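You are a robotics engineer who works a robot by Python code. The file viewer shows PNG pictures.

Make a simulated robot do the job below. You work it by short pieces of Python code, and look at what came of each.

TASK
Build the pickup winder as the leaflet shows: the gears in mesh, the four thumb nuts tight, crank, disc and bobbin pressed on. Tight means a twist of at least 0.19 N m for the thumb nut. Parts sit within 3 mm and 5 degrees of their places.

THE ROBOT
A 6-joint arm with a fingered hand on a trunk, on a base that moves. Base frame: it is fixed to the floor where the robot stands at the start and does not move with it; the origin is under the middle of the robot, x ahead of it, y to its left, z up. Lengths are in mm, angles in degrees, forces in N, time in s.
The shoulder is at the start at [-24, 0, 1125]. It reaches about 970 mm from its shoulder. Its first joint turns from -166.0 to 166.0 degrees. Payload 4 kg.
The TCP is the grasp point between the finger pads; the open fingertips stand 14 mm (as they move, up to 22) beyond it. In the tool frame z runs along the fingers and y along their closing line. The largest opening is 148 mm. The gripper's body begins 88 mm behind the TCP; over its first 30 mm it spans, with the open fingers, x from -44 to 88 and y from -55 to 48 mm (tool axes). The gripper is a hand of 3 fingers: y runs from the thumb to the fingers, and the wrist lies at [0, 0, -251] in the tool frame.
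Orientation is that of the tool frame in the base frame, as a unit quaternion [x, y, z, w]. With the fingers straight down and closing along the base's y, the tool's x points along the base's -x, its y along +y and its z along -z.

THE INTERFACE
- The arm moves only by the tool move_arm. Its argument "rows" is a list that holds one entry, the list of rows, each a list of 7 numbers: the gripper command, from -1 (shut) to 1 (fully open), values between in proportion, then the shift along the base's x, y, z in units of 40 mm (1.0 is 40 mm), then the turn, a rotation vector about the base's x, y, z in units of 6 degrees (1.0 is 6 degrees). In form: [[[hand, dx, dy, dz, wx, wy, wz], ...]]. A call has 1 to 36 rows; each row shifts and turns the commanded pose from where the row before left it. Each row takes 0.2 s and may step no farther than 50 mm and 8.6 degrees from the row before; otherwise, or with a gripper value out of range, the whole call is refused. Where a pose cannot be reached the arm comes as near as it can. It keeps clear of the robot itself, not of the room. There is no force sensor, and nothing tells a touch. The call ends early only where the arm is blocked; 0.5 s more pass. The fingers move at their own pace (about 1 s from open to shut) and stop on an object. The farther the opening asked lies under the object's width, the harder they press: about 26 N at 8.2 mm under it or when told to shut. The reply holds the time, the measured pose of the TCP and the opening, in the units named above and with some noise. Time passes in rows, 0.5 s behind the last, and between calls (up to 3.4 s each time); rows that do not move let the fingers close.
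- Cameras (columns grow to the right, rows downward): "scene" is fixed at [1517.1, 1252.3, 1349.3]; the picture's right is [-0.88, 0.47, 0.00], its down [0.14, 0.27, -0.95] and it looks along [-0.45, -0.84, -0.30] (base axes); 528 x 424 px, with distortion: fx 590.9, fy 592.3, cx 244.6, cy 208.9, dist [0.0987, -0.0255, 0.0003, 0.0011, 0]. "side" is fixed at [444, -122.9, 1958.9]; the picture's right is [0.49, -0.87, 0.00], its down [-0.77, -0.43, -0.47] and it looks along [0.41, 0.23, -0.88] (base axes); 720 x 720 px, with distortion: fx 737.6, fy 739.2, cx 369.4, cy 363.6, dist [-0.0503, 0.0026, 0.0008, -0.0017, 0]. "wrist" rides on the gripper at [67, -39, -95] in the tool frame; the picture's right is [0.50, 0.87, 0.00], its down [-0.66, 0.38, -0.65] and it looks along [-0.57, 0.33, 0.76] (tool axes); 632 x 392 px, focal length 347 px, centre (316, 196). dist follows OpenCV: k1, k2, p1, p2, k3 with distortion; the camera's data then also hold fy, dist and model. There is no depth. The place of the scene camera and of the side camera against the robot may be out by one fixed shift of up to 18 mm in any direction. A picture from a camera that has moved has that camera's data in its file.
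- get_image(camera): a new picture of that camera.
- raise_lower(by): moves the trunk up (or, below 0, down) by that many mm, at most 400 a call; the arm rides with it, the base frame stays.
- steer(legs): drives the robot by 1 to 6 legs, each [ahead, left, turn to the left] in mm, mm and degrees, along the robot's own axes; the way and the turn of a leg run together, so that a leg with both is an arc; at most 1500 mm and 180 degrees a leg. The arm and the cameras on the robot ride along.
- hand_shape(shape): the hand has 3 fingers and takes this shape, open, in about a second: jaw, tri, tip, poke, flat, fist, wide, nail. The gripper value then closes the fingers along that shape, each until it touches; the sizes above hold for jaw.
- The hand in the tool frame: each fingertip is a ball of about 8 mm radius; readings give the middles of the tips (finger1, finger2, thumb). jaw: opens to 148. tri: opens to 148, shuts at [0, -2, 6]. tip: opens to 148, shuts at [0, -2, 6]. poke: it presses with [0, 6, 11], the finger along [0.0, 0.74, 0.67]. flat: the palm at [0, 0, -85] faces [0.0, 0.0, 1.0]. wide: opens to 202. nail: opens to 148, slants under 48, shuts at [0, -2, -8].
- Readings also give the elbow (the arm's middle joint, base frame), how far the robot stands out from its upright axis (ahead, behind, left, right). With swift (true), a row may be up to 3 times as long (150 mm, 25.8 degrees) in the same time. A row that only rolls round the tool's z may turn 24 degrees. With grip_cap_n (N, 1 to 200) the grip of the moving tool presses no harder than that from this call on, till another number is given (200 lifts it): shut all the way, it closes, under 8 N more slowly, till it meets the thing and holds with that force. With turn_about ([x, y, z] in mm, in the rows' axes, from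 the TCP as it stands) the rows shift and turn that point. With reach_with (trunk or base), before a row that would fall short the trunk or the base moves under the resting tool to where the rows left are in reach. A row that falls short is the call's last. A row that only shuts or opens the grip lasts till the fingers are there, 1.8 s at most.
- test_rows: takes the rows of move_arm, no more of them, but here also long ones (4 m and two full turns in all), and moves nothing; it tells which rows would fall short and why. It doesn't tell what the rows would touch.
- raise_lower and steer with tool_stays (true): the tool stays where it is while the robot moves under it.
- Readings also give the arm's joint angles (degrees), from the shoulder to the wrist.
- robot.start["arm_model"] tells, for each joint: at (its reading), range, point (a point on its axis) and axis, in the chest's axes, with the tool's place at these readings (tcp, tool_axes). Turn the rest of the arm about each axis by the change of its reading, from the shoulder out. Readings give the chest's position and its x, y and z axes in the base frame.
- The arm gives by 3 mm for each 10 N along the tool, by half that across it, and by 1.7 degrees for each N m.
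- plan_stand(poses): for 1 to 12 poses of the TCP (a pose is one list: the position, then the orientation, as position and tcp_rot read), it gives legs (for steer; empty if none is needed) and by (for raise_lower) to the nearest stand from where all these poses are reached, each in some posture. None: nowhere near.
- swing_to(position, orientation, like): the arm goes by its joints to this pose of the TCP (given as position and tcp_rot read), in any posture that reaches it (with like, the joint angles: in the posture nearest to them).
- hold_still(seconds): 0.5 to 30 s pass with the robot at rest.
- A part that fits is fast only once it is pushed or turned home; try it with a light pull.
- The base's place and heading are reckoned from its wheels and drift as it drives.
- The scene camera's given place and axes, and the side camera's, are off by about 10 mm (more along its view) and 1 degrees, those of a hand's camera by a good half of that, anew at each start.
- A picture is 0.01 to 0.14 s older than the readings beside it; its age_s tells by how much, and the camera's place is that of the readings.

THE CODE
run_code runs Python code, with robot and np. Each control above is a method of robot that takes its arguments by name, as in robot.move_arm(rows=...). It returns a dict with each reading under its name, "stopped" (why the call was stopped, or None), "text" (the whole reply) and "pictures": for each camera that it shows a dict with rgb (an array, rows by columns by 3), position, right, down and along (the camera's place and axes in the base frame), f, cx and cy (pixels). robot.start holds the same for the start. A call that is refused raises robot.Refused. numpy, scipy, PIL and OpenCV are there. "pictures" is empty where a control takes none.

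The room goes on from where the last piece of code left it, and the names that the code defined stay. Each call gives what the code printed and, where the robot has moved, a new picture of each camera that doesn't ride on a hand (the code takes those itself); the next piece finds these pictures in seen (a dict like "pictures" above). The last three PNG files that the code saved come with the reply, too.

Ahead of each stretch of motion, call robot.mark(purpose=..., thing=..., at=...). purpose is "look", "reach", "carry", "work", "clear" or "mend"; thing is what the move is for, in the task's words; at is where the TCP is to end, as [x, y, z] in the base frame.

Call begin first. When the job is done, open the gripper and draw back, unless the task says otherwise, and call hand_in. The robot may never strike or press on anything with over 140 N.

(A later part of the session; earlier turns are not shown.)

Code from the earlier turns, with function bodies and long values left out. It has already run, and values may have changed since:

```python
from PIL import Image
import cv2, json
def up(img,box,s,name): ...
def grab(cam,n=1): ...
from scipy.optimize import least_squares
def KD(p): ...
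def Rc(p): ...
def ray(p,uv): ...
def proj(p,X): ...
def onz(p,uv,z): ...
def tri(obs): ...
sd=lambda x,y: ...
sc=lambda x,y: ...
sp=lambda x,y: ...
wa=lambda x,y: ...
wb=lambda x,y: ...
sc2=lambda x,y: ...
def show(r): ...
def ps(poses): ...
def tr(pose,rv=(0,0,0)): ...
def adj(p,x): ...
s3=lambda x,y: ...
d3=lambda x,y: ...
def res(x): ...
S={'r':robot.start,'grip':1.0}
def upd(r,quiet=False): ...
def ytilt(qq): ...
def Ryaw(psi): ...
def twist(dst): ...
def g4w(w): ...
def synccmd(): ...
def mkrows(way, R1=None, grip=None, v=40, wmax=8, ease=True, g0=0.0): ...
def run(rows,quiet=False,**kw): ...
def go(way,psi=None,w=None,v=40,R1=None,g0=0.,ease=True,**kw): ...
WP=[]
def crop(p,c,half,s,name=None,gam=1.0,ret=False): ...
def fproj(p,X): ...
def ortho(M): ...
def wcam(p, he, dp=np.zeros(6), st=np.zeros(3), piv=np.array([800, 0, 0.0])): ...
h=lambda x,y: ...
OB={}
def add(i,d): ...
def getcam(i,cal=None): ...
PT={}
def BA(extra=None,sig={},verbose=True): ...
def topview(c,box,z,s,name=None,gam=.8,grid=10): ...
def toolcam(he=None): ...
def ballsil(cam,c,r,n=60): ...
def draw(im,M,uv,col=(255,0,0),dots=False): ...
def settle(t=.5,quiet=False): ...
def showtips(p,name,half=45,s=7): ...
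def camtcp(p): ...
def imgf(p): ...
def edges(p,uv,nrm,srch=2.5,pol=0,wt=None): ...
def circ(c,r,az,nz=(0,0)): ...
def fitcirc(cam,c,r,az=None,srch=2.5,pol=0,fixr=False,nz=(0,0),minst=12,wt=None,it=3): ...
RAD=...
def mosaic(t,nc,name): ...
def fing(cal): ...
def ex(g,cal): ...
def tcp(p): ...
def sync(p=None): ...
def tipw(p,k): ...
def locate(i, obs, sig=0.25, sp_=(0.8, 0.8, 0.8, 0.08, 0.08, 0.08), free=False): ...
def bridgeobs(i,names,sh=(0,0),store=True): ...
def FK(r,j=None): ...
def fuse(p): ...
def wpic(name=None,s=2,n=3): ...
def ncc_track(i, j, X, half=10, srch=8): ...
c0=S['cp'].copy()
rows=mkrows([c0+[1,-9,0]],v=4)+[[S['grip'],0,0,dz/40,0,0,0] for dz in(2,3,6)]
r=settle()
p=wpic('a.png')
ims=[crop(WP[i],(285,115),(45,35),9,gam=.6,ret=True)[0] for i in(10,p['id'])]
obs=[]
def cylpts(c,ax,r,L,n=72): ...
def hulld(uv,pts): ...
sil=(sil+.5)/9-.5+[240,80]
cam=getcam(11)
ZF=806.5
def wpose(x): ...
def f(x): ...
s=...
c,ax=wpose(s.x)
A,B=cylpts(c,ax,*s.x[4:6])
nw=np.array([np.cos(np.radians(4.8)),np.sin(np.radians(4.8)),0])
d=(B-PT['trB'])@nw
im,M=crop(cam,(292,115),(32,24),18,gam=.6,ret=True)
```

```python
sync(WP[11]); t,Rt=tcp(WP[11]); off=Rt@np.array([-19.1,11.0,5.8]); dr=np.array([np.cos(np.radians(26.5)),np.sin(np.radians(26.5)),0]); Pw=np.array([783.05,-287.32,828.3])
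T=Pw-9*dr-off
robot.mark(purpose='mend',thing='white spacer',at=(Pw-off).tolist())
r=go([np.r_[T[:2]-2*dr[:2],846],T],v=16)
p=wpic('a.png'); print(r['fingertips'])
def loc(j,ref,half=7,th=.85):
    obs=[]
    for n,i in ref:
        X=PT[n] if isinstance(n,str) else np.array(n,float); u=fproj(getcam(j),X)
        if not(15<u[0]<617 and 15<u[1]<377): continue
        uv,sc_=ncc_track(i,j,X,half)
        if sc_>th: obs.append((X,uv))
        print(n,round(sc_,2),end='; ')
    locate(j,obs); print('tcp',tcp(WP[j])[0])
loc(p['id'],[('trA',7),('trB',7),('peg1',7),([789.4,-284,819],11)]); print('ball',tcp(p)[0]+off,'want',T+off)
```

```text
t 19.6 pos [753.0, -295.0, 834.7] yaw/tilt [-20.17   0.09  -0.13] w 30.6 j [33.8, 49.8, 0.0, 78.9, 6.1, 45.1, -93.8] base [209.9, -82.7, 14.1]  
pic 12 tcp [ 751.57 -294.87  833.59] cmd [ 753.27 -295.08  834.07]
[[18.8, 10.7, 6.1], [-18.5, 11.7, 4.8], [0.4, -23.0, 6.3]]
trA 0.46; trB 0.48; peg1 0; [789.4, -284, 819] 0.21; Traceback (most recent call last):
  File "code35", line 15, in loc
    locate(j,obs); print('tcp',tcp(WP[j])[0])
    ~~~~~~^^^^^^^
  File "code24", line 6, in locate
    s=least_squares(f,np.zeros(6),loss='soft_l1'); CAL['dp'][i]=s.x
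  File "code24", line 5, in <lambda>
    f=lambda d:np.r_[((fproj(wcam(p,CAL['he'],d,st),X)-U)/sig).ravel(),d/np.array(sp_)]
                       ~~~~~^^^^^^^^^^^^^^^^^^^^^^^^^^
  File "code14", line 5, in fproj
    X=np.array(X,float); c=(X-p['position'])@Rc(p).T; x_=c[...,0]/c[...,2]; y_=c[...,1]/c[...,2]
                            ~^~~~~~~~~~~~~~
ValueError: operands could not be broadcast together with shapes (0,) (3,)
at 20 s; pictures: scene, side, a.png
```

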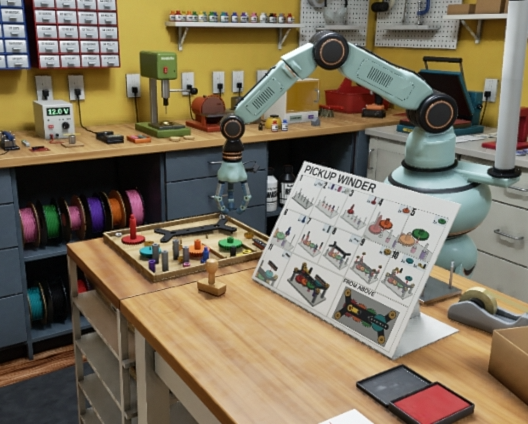

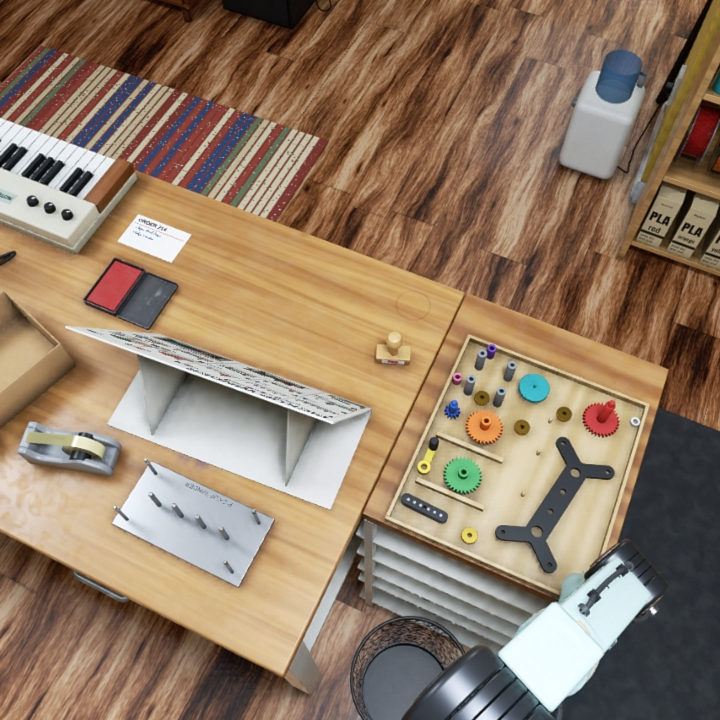

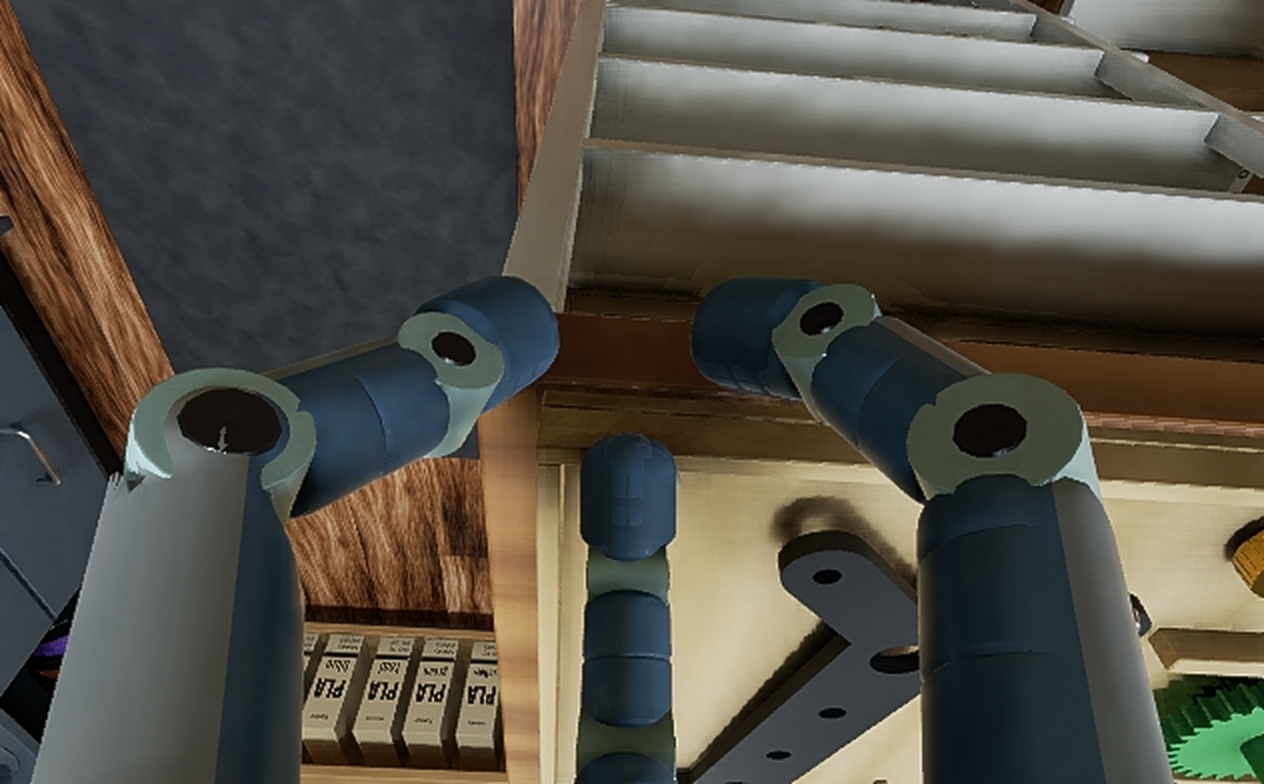

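```python
def loc(j,ref,half=7,th=.85,extra=[]):
    obs=list(extra)
    for n,i in ref:
        X=PT[n] if isinstance(n,str) else np.array(n,float); u=fproj(getcam(j),X)
        if not(15<u[0]<617 and 15<u[1]<377): continue
        uv,sc_=ncc_track(i,j,X,half)
        if sc_>th: obs.append((X,uv))
        print(n,round(sc_,2),end='; ')
    if obs: locate(j,obs)
    print('tcp',tcp(WP[j])[0])
loc(9,[('trA',8),('trB',8),('peg1',8)])
B2={}
for i,d in((7,{'bNR':(812,549),'bN':(896,646),'bs1':(822,706),'bs2':(766,751)}),(9,{'bNR':(748,558),'bN':(839,650),'bs1':(774,707),'bs2':(722,751)}),(11,{'bs1':(818,578),'bs2':(759,641),'bF':(713,690),'bNL':(1131,448),'bFL':(777,738)})):
    for n,uv in d.items():
        f=fitcirc(getcam(i),onz(getcam(i),h(*uv),PT[n][2]),RAD[n],srch=2,nz=(-.06,0),minst=6); print(i,n,f['c'],round(f['r'],2)); B2.setdefault(n,[]).append(f['c'])
for n in B2: PT[n]=np.mean(B2[n],0); OB[n+'_0']=OB.pop(n)
obs=bridgeobs(12,['bNR','bs1','bs2'],store=False)
locate(12,obs+[(PT['trB'],h(538.5,463))]); p=WP[12]; print('ball',tcp(p)[0]+off,'want',T+off)
crop(p,(300,225),(50,35),12,'a.png',.5)
```

```text
trA 0.96; trB 0.94; peg1 0.95; dp [ 0.47  0.03  0.07 -0.02  0.    0.  ] res px [0.22 0.25 0.04]
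tcp [ 763.68 -269.48  827.27]
7 bNR [ 807.81 -234.34  824.66] 3.48
7 bN [ 846.9  -196.63  822.94] 9.05
7 bs1 [ 888.39 -202.04  820.54] 4.36
7 bs2 [ 929.21 -207.65  818.4 ] 4.22
9 bNR [ 808.08 -233.57  824.66] 3.51
9 bN [ 847.4  -195.67  822.94] 9.05
9 bs1 [ 889.02 -201.08  820.54] 4.35
9 bs2 [ 930.16 -206.73  818.4 ] 4.21
11 bs1 [ 889.03 -201.34  820.54] 4.4
11 bs2 [ 930.27 -207.01  818.4 ] 4.36
11 bF [ 971.78 -212.42  815.96] 7.88
11 bNL [ 819.29 -149.15  825.05] 3.51
11 bFL [1012.5  -173.97  813.59] 3.26
dp [ 0.1  -0.22  0.45 -0.04  0.01  0.07] res px [0.1  0.03 0.08 0.19]
ball [ 773.36 -291.31  828.24] want [ 775.   -291.34  828.3 ]
at 20 s; pictures: a.png
```

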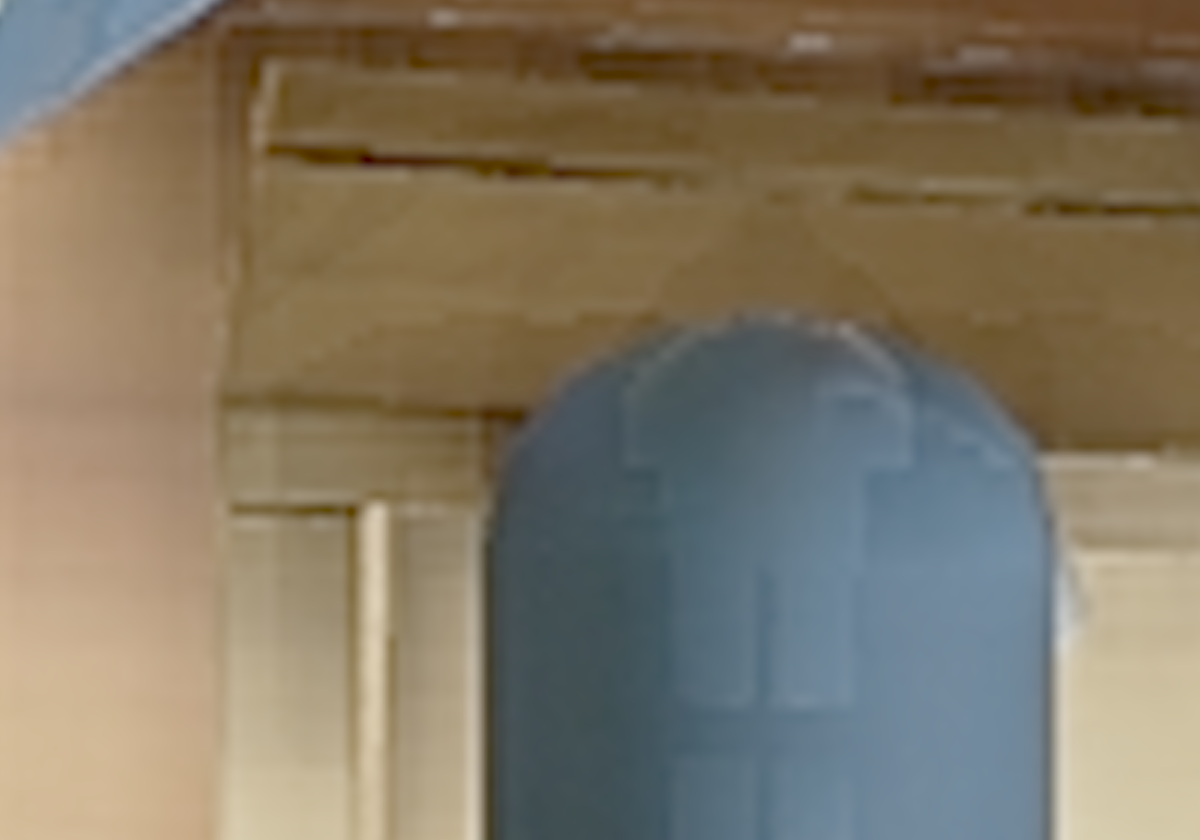

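```python
sync(WP[12]); up_=np.array([0,0,1.])
def steps(pts_,grip=None):
    rows=[]; c=S['cp'].copy()
    for a in pts_:
        a=np.array(a,float); rows.append([S['grip'] if grip is None else grip,*((a-c)/40).tolist(),0,0,0]); c=a
    return rows
path=[Pw+dr*a+up_*b-off for a,b in[(-7,0),(-4,0),(-2,0),(-.5,0),(0,0),(1.5,0),(3.5,.6),(5,1.3),(6.5,1.8),(8,2.2),(9.5,2.5),(11,2.7),(13,2.8),(14.5,4)]]
robot.mark(purpose='mend',thing='white spacer',at=[804,-277,842])
rows=steps(path); c0=S['cp'].copy(); S['cp']=path[-1]; rows+=mkrows([path[-1]+[2,1,8],[804,-277,845]],v=14); S['cp']=c0
r=run(rows)
p=wpic('a.png')
```

```text
t 23.7 pos [804.9, -275.1, 845.7] yaw/tilt [-20.28  -0.02  -0.11] w 30.6 j [30.7, 54.8, 0.0, 65.3, 4.9, 53.5, -89.3] base [209.9, -82.7, 14.1]  
pic 13 tcp [ 803.34 -275.35  844.99] cmd [ 804. -277.  845.]
at 24 s; pictures: scene, side, a.png
```

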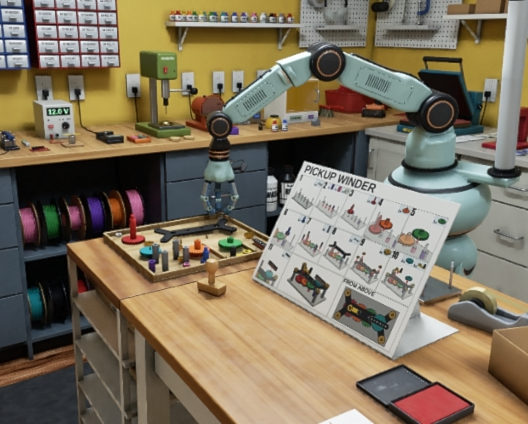

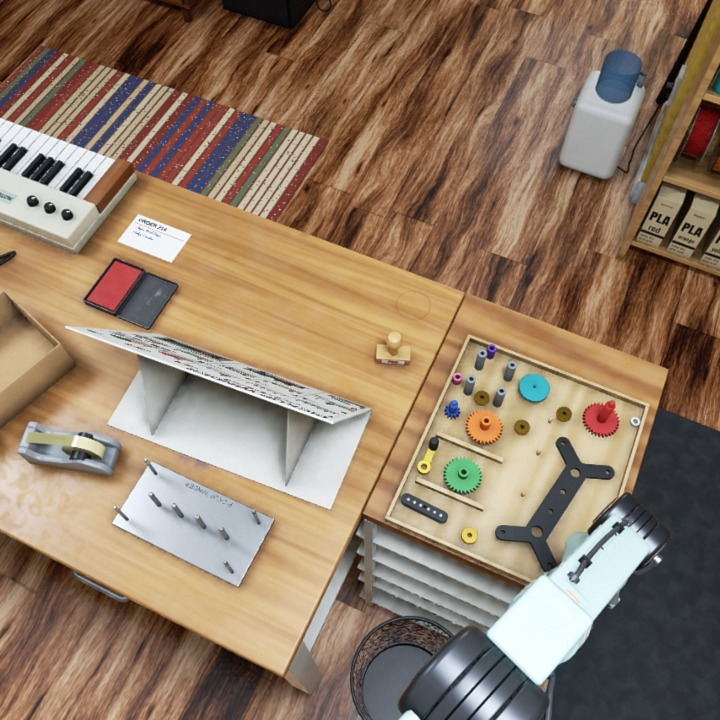

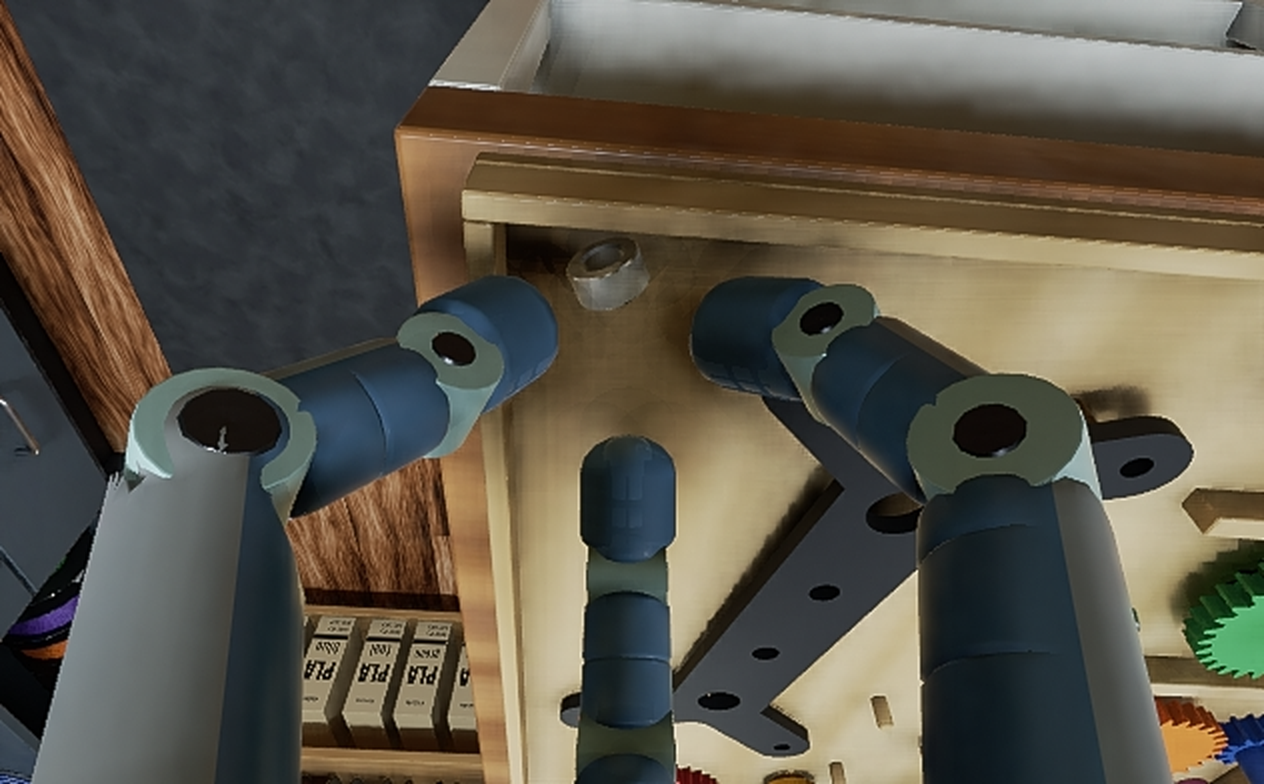

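```python
loc(13,[('trA',11),('trB',11),('bs1',11),('bs2',11),('bNL',11),('bF',11)])
print(crop(WP[13],(304,137),(30,24),18,'a.png',.5))
topview(13,(770,830,-320,-250),822,12,'b.png',gam=.5);
```

```text
trA 0.96; trB 0.96; bs1 0.99; bs2 0.99; bNL 0.98; bF 0.95; dp [ 0.49  0.01  0.3  -0.05  0.    0.05] res px [0.33 0.08 0.11 0.02 0.21 0.4 ]
tcp [ 803.82 -275.35  845.27]
(274, 113)
at 24 s; pictures: a.png, b.png
```

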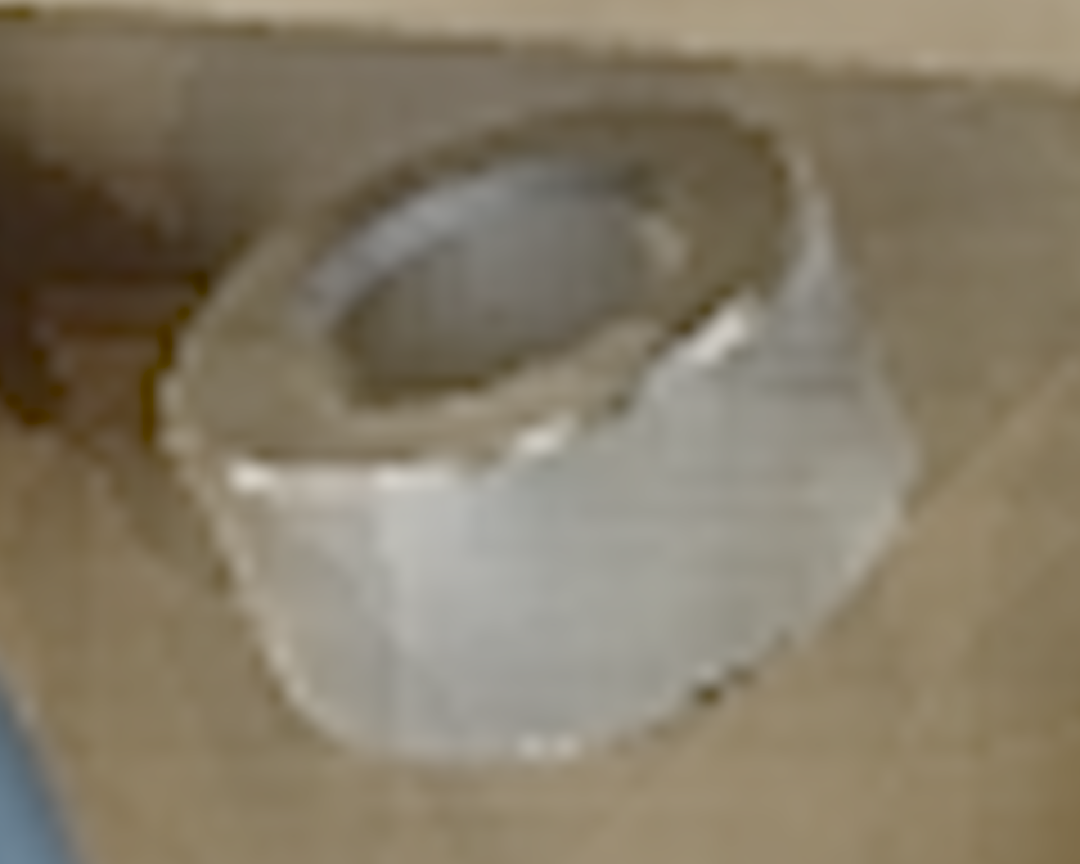

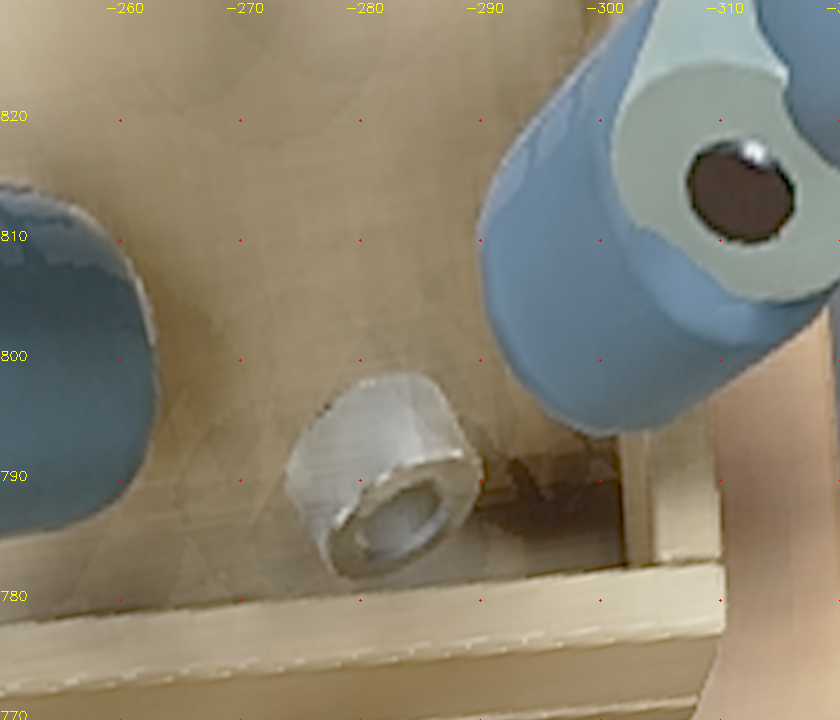

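```python
sil=np.array([(163,400),(200,500),(260,640),(330,740),(450,765),(600,750),(750,680),(870,565),(915,460),(870,340),(810,165),(730,103),(600,105),(430,155),(280,235),(190,330)],float); sil=(sil+.5)/18-.5+[274,113]
cam=getcam(13)
def f(x):
    c,ax=wpose([x[0],x[1],x[2],0,x[3],x[4]]); return np.r_[hulld(fproj(cam,np.vstack(cylpts(c,ax,x[3],x[4]))),sil),(x[3]-7.8)*2,(x[4]-8)*2]
s=least_squares(f,[793,-282,30,7.8,8],diff_step=1e-4); print(s.x,np.abs(s.fun).max())
az=np.radians(s.x[2]); dr=np.array([np.cos(az),np.sin(az),0]); Pw=np.array([s.x[0],s.x[1],827.9])-4*dr
sync(WP[13]); S['cp']=S['cp']+[.6,0,-.3]
robot.mark(purpose='mend',thing='white spacer',at=[804,-277,842])
c0=S['cp'].copy(); T=Pw-8.5*dr-off
rows=mkrows([np.r_[T[:2]-2*dr[:2],846],T+[0,0,.3]],v=16); S['cp']=T+[0,0,.3]
path=[Pw+dr*a+up_*b-off for a,b in[(-7.5,0),(-5.5,0),(-3.5,.2),(-1.5,.4),(.5,.6),(2.5,.8),(4.5,.8),(6.5,.6),(8.5,.3),(10,.3)]]
rows+=steps(path); S['cp']=path[-1]; rows+=mkrows([path[-1]+[1,0,10],[804,-277,845]],v=14); S['cp']=c0
r=run(rows)
p=wpic('a.png')
```

```text
[ 794.51 -281.54   28.79    7.84    7.71] 0.5807996982859844
t 27.8 pos [806.1, -277.6, 846.6] yaw/tilt [-20.28  -0.02  -0.11] w 30.0 j [30.8, 55.0, 0.0, 64.7, 4.8, 53.9, -89.4] base [209.9, -82.7, 14.1]  
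pic 14 tcp [ 804.59 -277.44  845.72] cmd [ 804. -277.  845.]
at 28 s; pictures: scene, side, a.png
```

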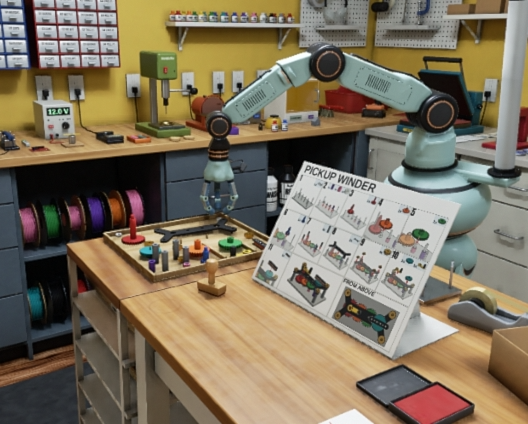

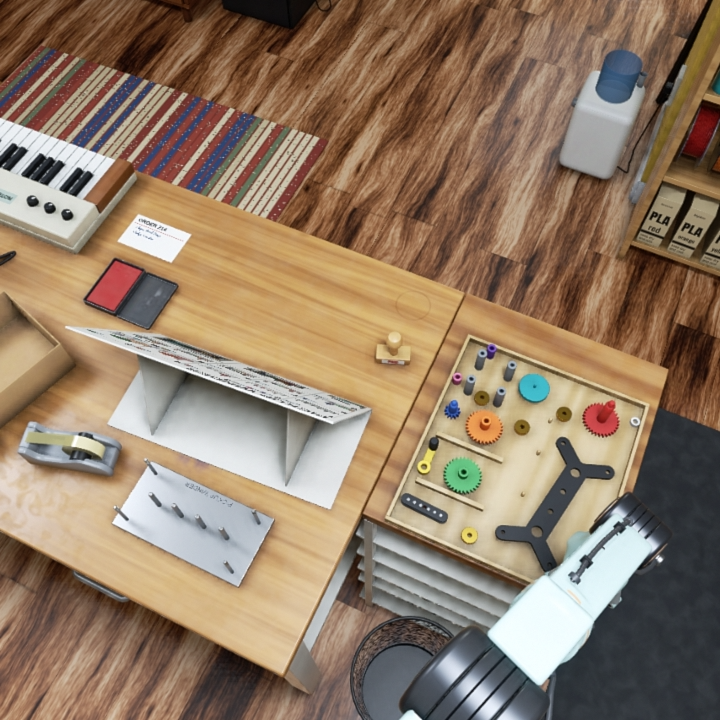

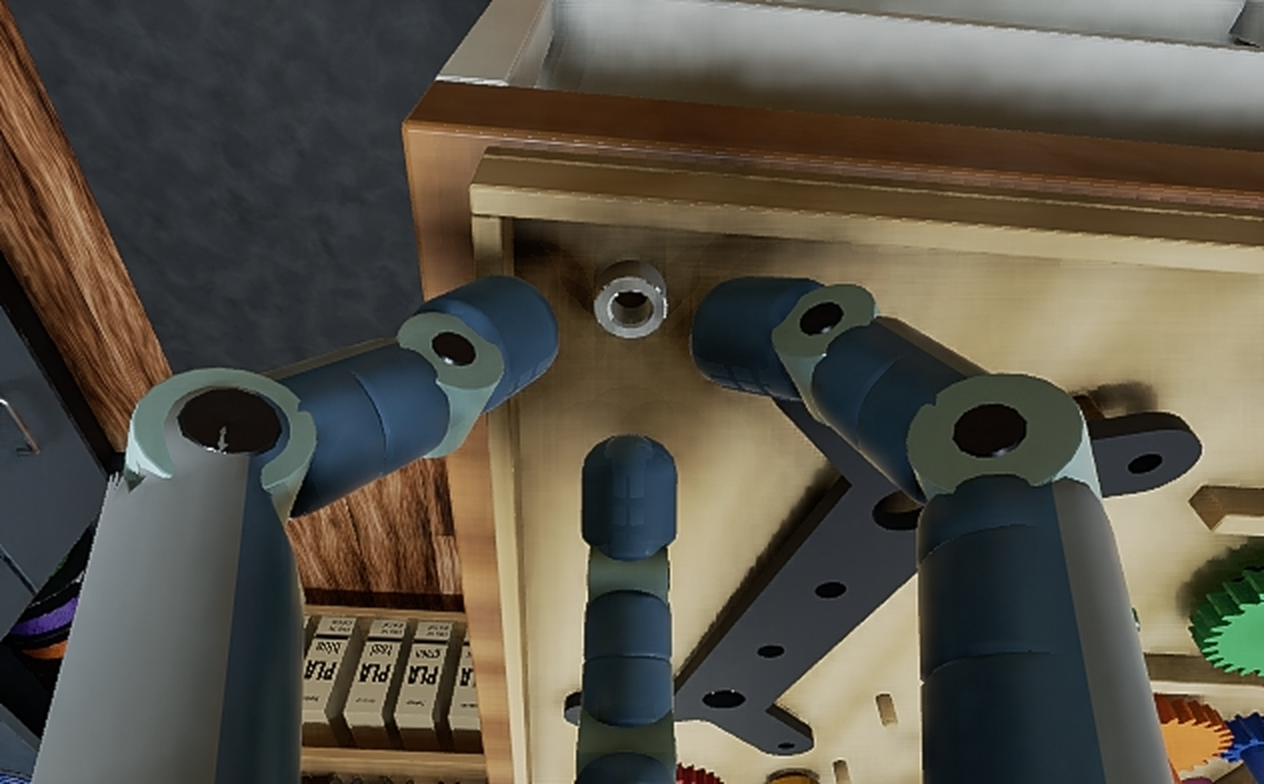

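```python
loc(14,[('trA',13),('trB',13),('bs1',13),('bs2',13),('bNL',13),('bF',13)])
cam=getcam(14); ZW=814.44
f=fitcirc(cam,onz(cam,h(630,306),ZW),7.8,srch=2,minst=5); print(f['c'],f['r']); Wc=f['c']
ims=[crop(WP[i],c,(24,24),13,gam=.55,ret=True)[0] for i,c in((14,(315,150)),(7,(372,237)),(2,(302,124)))]; mosaic(ims,3,'a.png')
a=topview(14,(Wc[0]-12,Wc[0]+12,Wc[1]-12,Wc[1]+12),ZW,25,gam=.55,grid=0); b=topview(7,(799.3-12,799.3+12,-251-12,-251+12),ZW,25,gam=.55,grid=0); mosaic([a,b],2,'b.png')
```

```text
trA 0.98; trB 0.98; bs1 0.98; bs2 0.98; bNL 0.99; bF 0.98; dp [ 0.58  0.56 -0.26  0.01 -0.    0.03] res px [0.08 0.06 0.13 0.05 0.01 0.27]
tcp [ 805.17 -276.83  845.48]
[ 803.61 -276.9   814.44] 7.89334164238162
at 28 s; pictures: a.png, b.png
```

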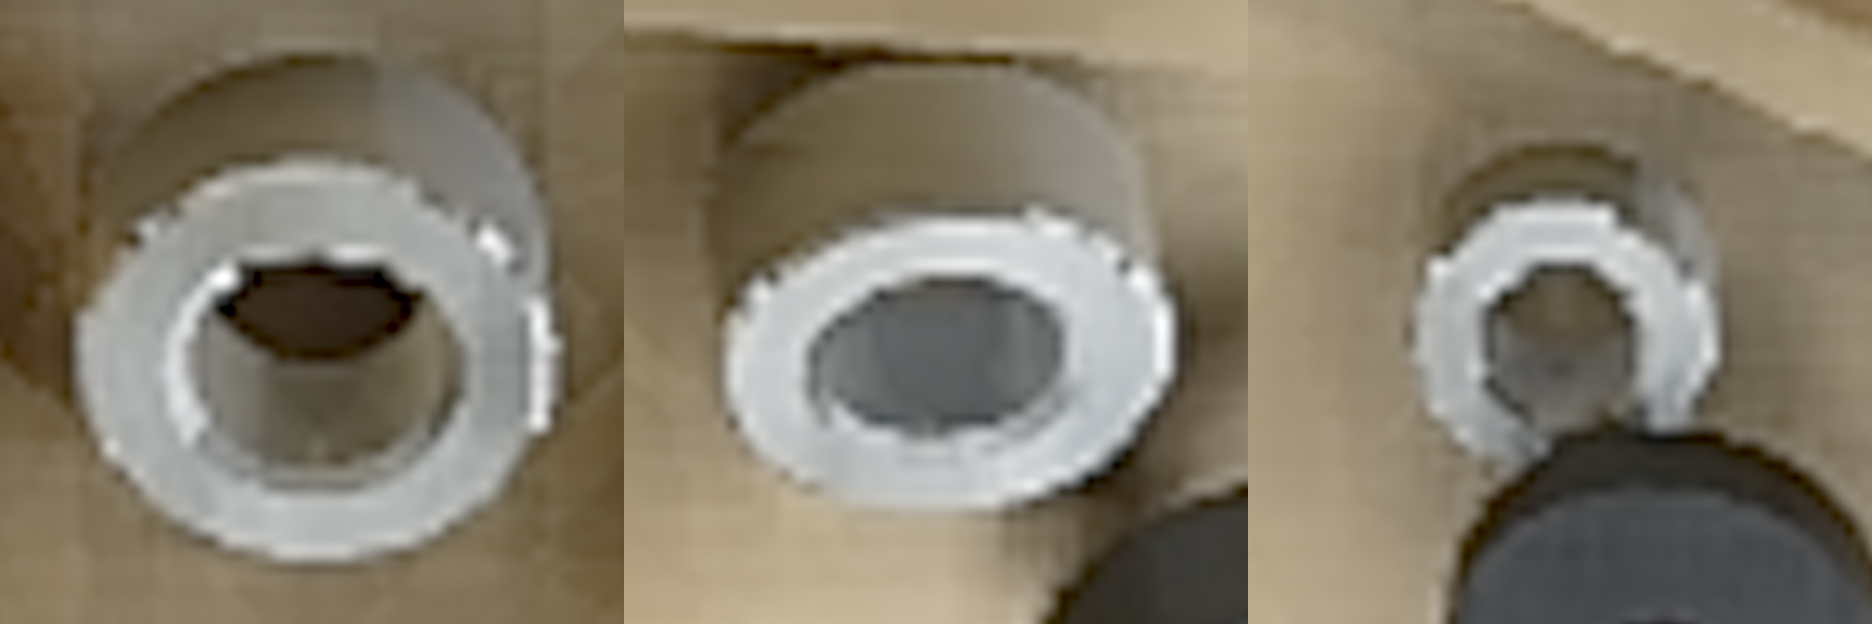

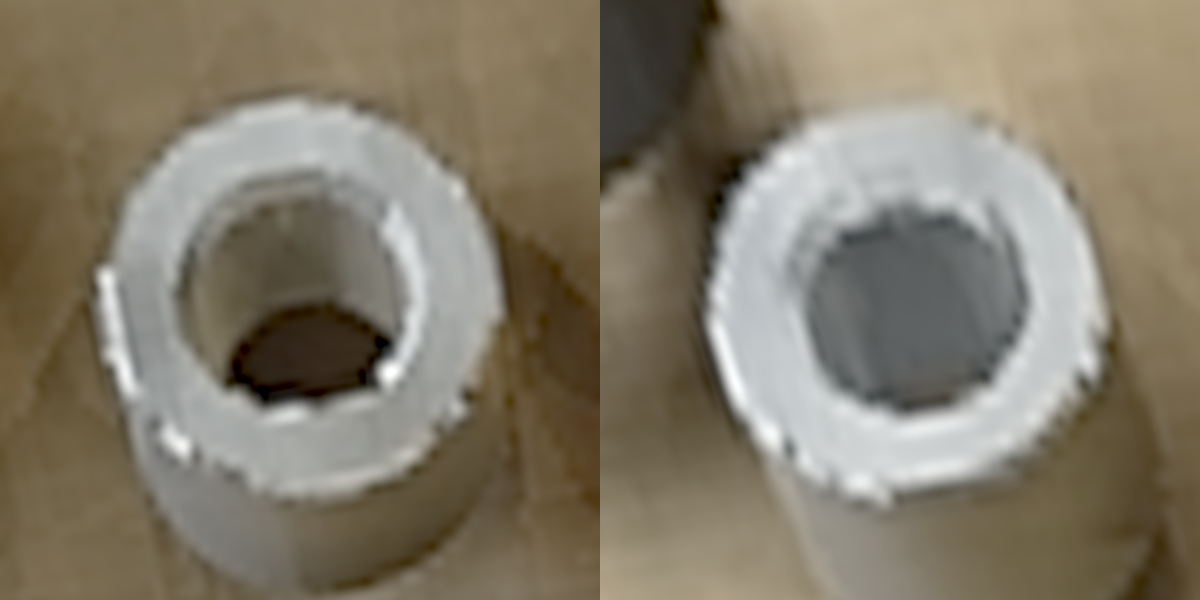

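```python
sync(WP[14])
robot.mark(purpose='reach',thing='white spacer',at=[803.6,-276.9,821])
rows=mkrows([[804.4,-275.8,837]],Ryaw(-30),g4w(24),v=3)
r=run(rows); print(r['fingertips'])
p=wpic('a.png')
loc(p['id'],[('trA',14),('trB',14),('bs1',14),('bs2',14),('bNL',14),('bF',14)])
def fitW(p,c,z,r=7.85,az=None,**k):
    cam=getcam(p['id']); f=fitcirc(cam,np.r_[c[:2],z],r,az=az,srch=k.pop('srch',3),minst=5,**k); print('circle',f['c'],'r %.2f rms %.2f n %d'%(f['r'],f['rms'],f['n']),'rel tcp',f['c']-tcp(p)[0]); return f
f=fitW(p,Wc,ZW)
```

```text
t 28.9 pos [804.8, -275.7, 837.0] yaw/tilt [-30.13   0.     0.  ] w 23.1 j [30.6, 55.7, 0.0, 65.0, 4.9, 53.0, -79.3] base [209.9, -82.8, 14.1]  
[[15.8, 10.3, 5.7], [-16.3, 8.9, 6.5], [-0.3, -18.4, 6.1]]
pic 15 tcp [ 803.51 -275.48  836.45] cmd [ 804.4 -275.8  837. ]
trA 0.94; trB 0.52; bs1 0.66; bs2 0.97; bNL 0.98; bF 0.83; dp [ 0.7   0.35  0.36  0.02 -0.01 -0.02] res px [0.02 0.04 0.04]
tcp [ 804.24 -275.13  836.83]
circle [ 803.63 -276.75  814.44] r 7.89 rms 0.17 n 58 rel tcp [ -0.6   -1.62 -22.39]
at 29 s; pictures: scene, side, a.png
```

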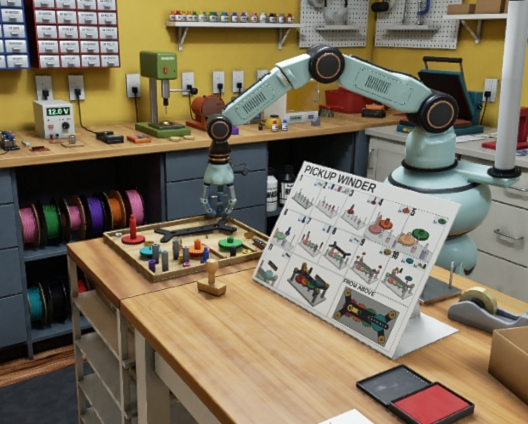

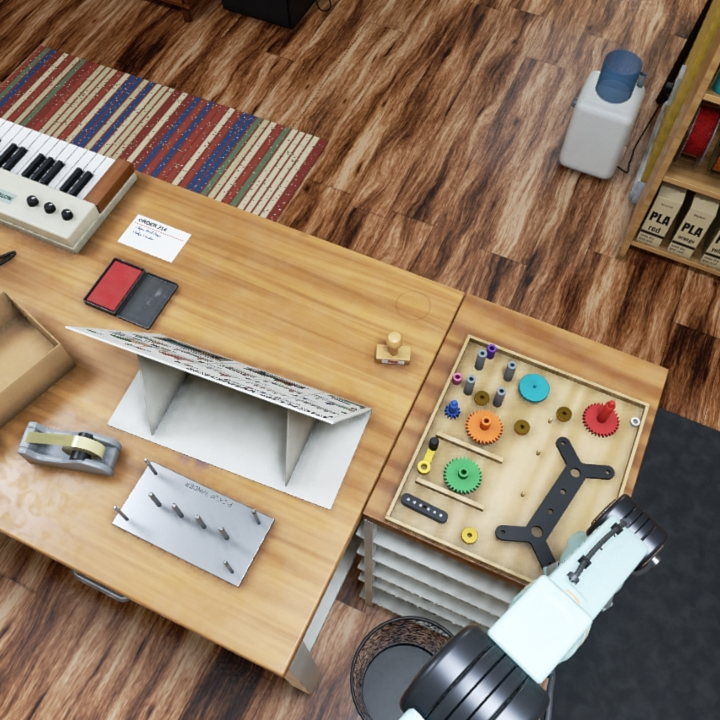

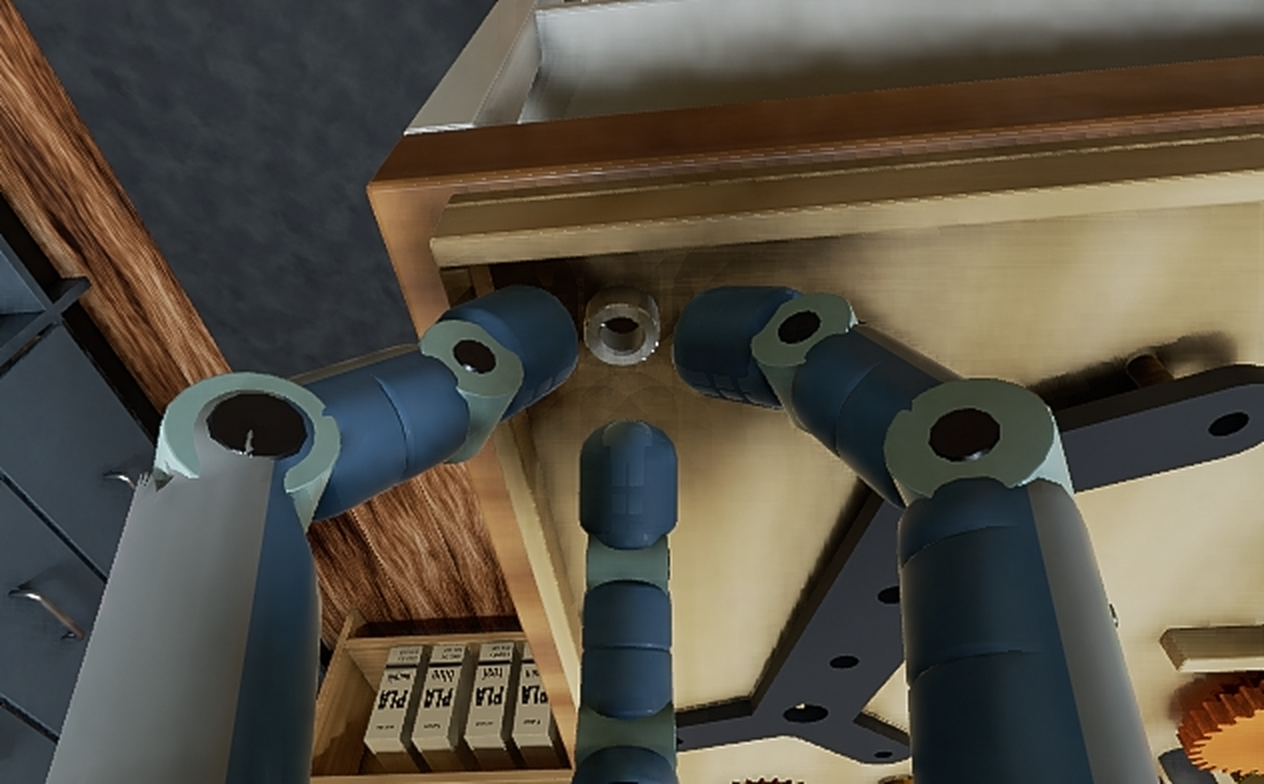

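```python
sync(WP[15])
r=go([804.0,-276.2,820.8],v=7)
p=wpic('a.png'); f=fitW(p,Wc,ZW); print(r['fingertips'])
if tcp(p)[0][2]<822.3 and np.linalg.norm((f['c']-tcp(p)[0])[:2])<2.5:
    r=run([[-1,0,0,0,0,0,0]],grip_cap_n=8); print(r['fingertips'])
    p=wpic('b.png'); f=fitW(p,Wc,ZW)
```

```text
t 30.0 pos [804.4, -277.4, 821.1] yaw/tilt [-30.13   0.     0.  ] w 23.5 j [30.7, 57.2, 0.0, 64.7, 4.9, 51.7, -79.6] base [209.9, -82.7, 14.1]  
pic 16 tcp [ 802.74 -277.21  820.85] cmd [ 804.  -276.2  820.8]
circle [ 803.25 -277.18  814.44] r 7.67 rms 0.16 n 57 rel tcp [ 0.51  0.03 -6.41]
[[17.5, 9.7, 6.4], [-16.5, 10.2, 6.7], [-0.3, -18.4, 6.1]]
t 31.3 pos [803.5, -278.0, 822.7] yaw/tilt [-30.13   0.     0.  ] w 12.2 j [30.7, 57.1, 0.0, 64.7, 5.0, 51.7, -79.7] base [209.9, -82.8, 14.1]  
[[10.8, 6.0, 5.9], [-11.5, 5.0, 4.8], [-0.1, -12.9, 5.3]]
pic 17 tcp [ 802.98 -277.62  821.61] cmd [ 804.  -276.2  820.8]
circle [ 803.75 -277.02  814.44] r 6.56 rms 0.38 n 37 rel tcp [ 0.77  0.6  -7.17]
at 31 s; pictures: scene, side, a.png, b.png
```

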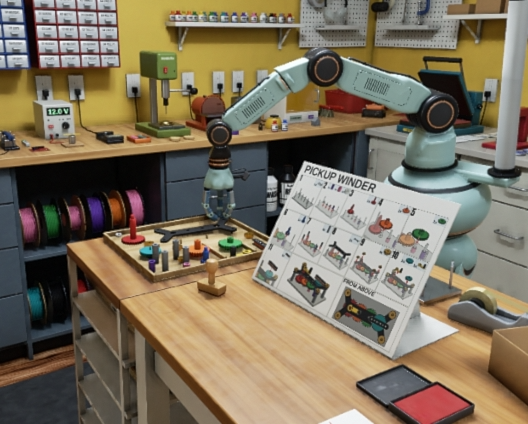

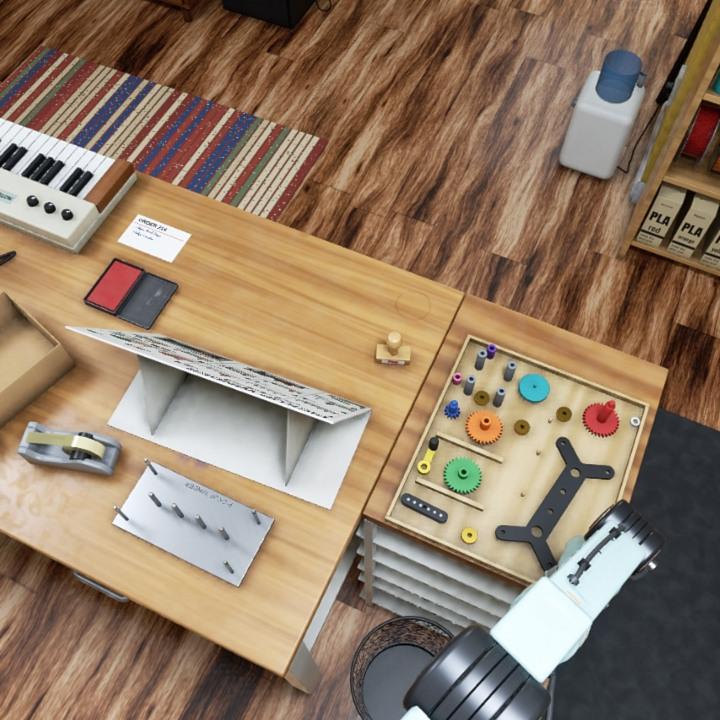

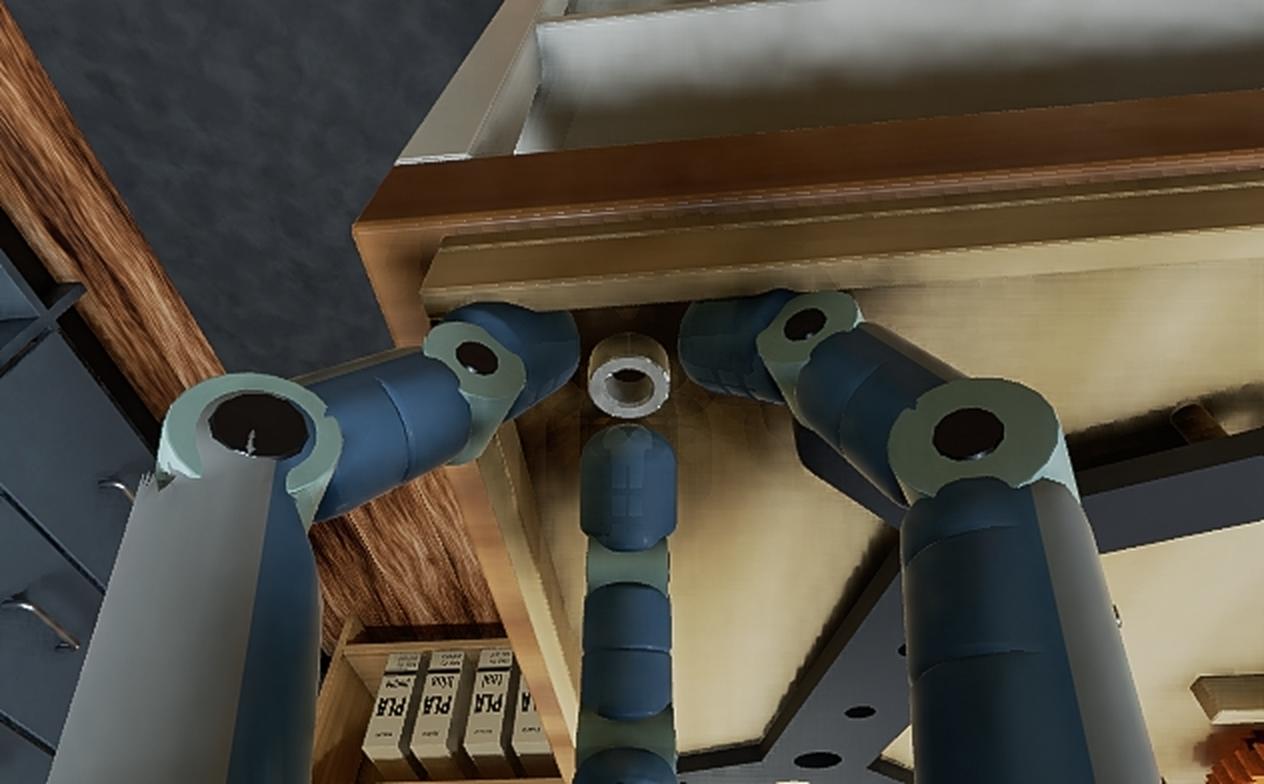

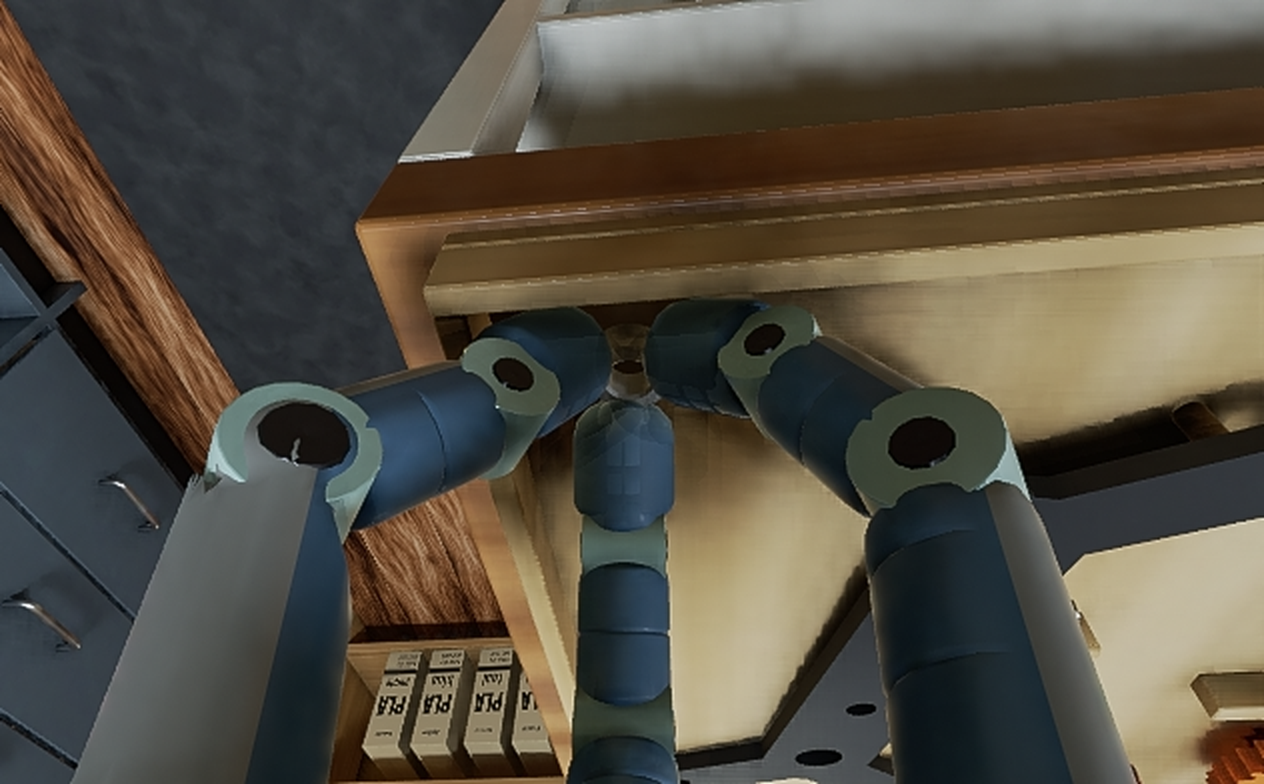

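```python
tc=toolcam()
def pin(uv,azf,lat):
    o,d=ray(tc,uv); a=np.radians(azf); er=np.array([np.cos(a),np.sin(a),0]); et=np.array([-np.sin(a),np.cos(a),0]); sg=np.sign(et@o)
    t=(sg*lat-et@o)/(et@d); X=o+t*d; return np.round([X@er,X[2]],1)
for i,(a,b,c,d) in {2:((1137,215),(1187,424),(107,214),(52,417)),5:((958,272),(1131,423),(333,307),(80,415)),11:((821,318),(990,430),(453,348),(229,420)),16:((805,323),(968,432),(476,358),(259,425)),17:((764,340),(922,443),(513,373),(304,435))}.items():
    ft=np.array(WP[i]['r']['fingertips']); print(i,'f1 tip',np.round([np.hypot(*ft[0,:2]),ft[0,2]],1),'pins',pin(h(*a),30,9),pin(h(*b),30,10),'| th tip',np.round([np.hypot(*ft[2,:2]),ft[2,2]],1),pin(h(*c),-90,9),pin(h(*d),-90,10))
ims=[]
for i in(16,17):
    im,M=crop(WP[i],(315,185),(50,45),9,gam=.45,ret=True)
    for tip in WP[i]['r']['fingertips']: draw(im,M,fproj(tc,ballsil(tc,tip,8)))
    ims.append(im)
mosaic(ims,2,'a.png')
crop(WP[17],(315,185),(25,28),18,'b.png',.4)
```

```text
2 f1 tip [81.9  5.9] pins [ 77.7 -16.2] [ 66.  -48.3] | th tip [82.7  6.2] [ 78.4 -16.8] [ 66.7 -48.1]
5 f1 tip [44.8  6.2] pins [ 57.4 -12.6] [ 62.3 -46.3] | th tip [43.4  5.6] [ 51.  -16.6] [ 65.1 -46.9]
11 f1 tip [21.6  6.1] pins [38.4 -9.9] [ 51.  -41.4] | th tip [23.   6.3] [ 34.3 -14.6] [ 53.9 -41.6]
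16 f1 tip [20.   6.4] pins [36.  -9.4] [ 49.  -40.6] | th tip [18.4  6.1] [ 30.7 -14.7] [ 51.2 -40.9]
17 f1 tip [12.4  5.9] pins [29.4 -9.2] [ 44.2 -39.9] | th tip [12.9  5.3] [ 24.9 -14.6] [ 46.7 -40.1]
at 31 s; pictures: a.png, b.png
```

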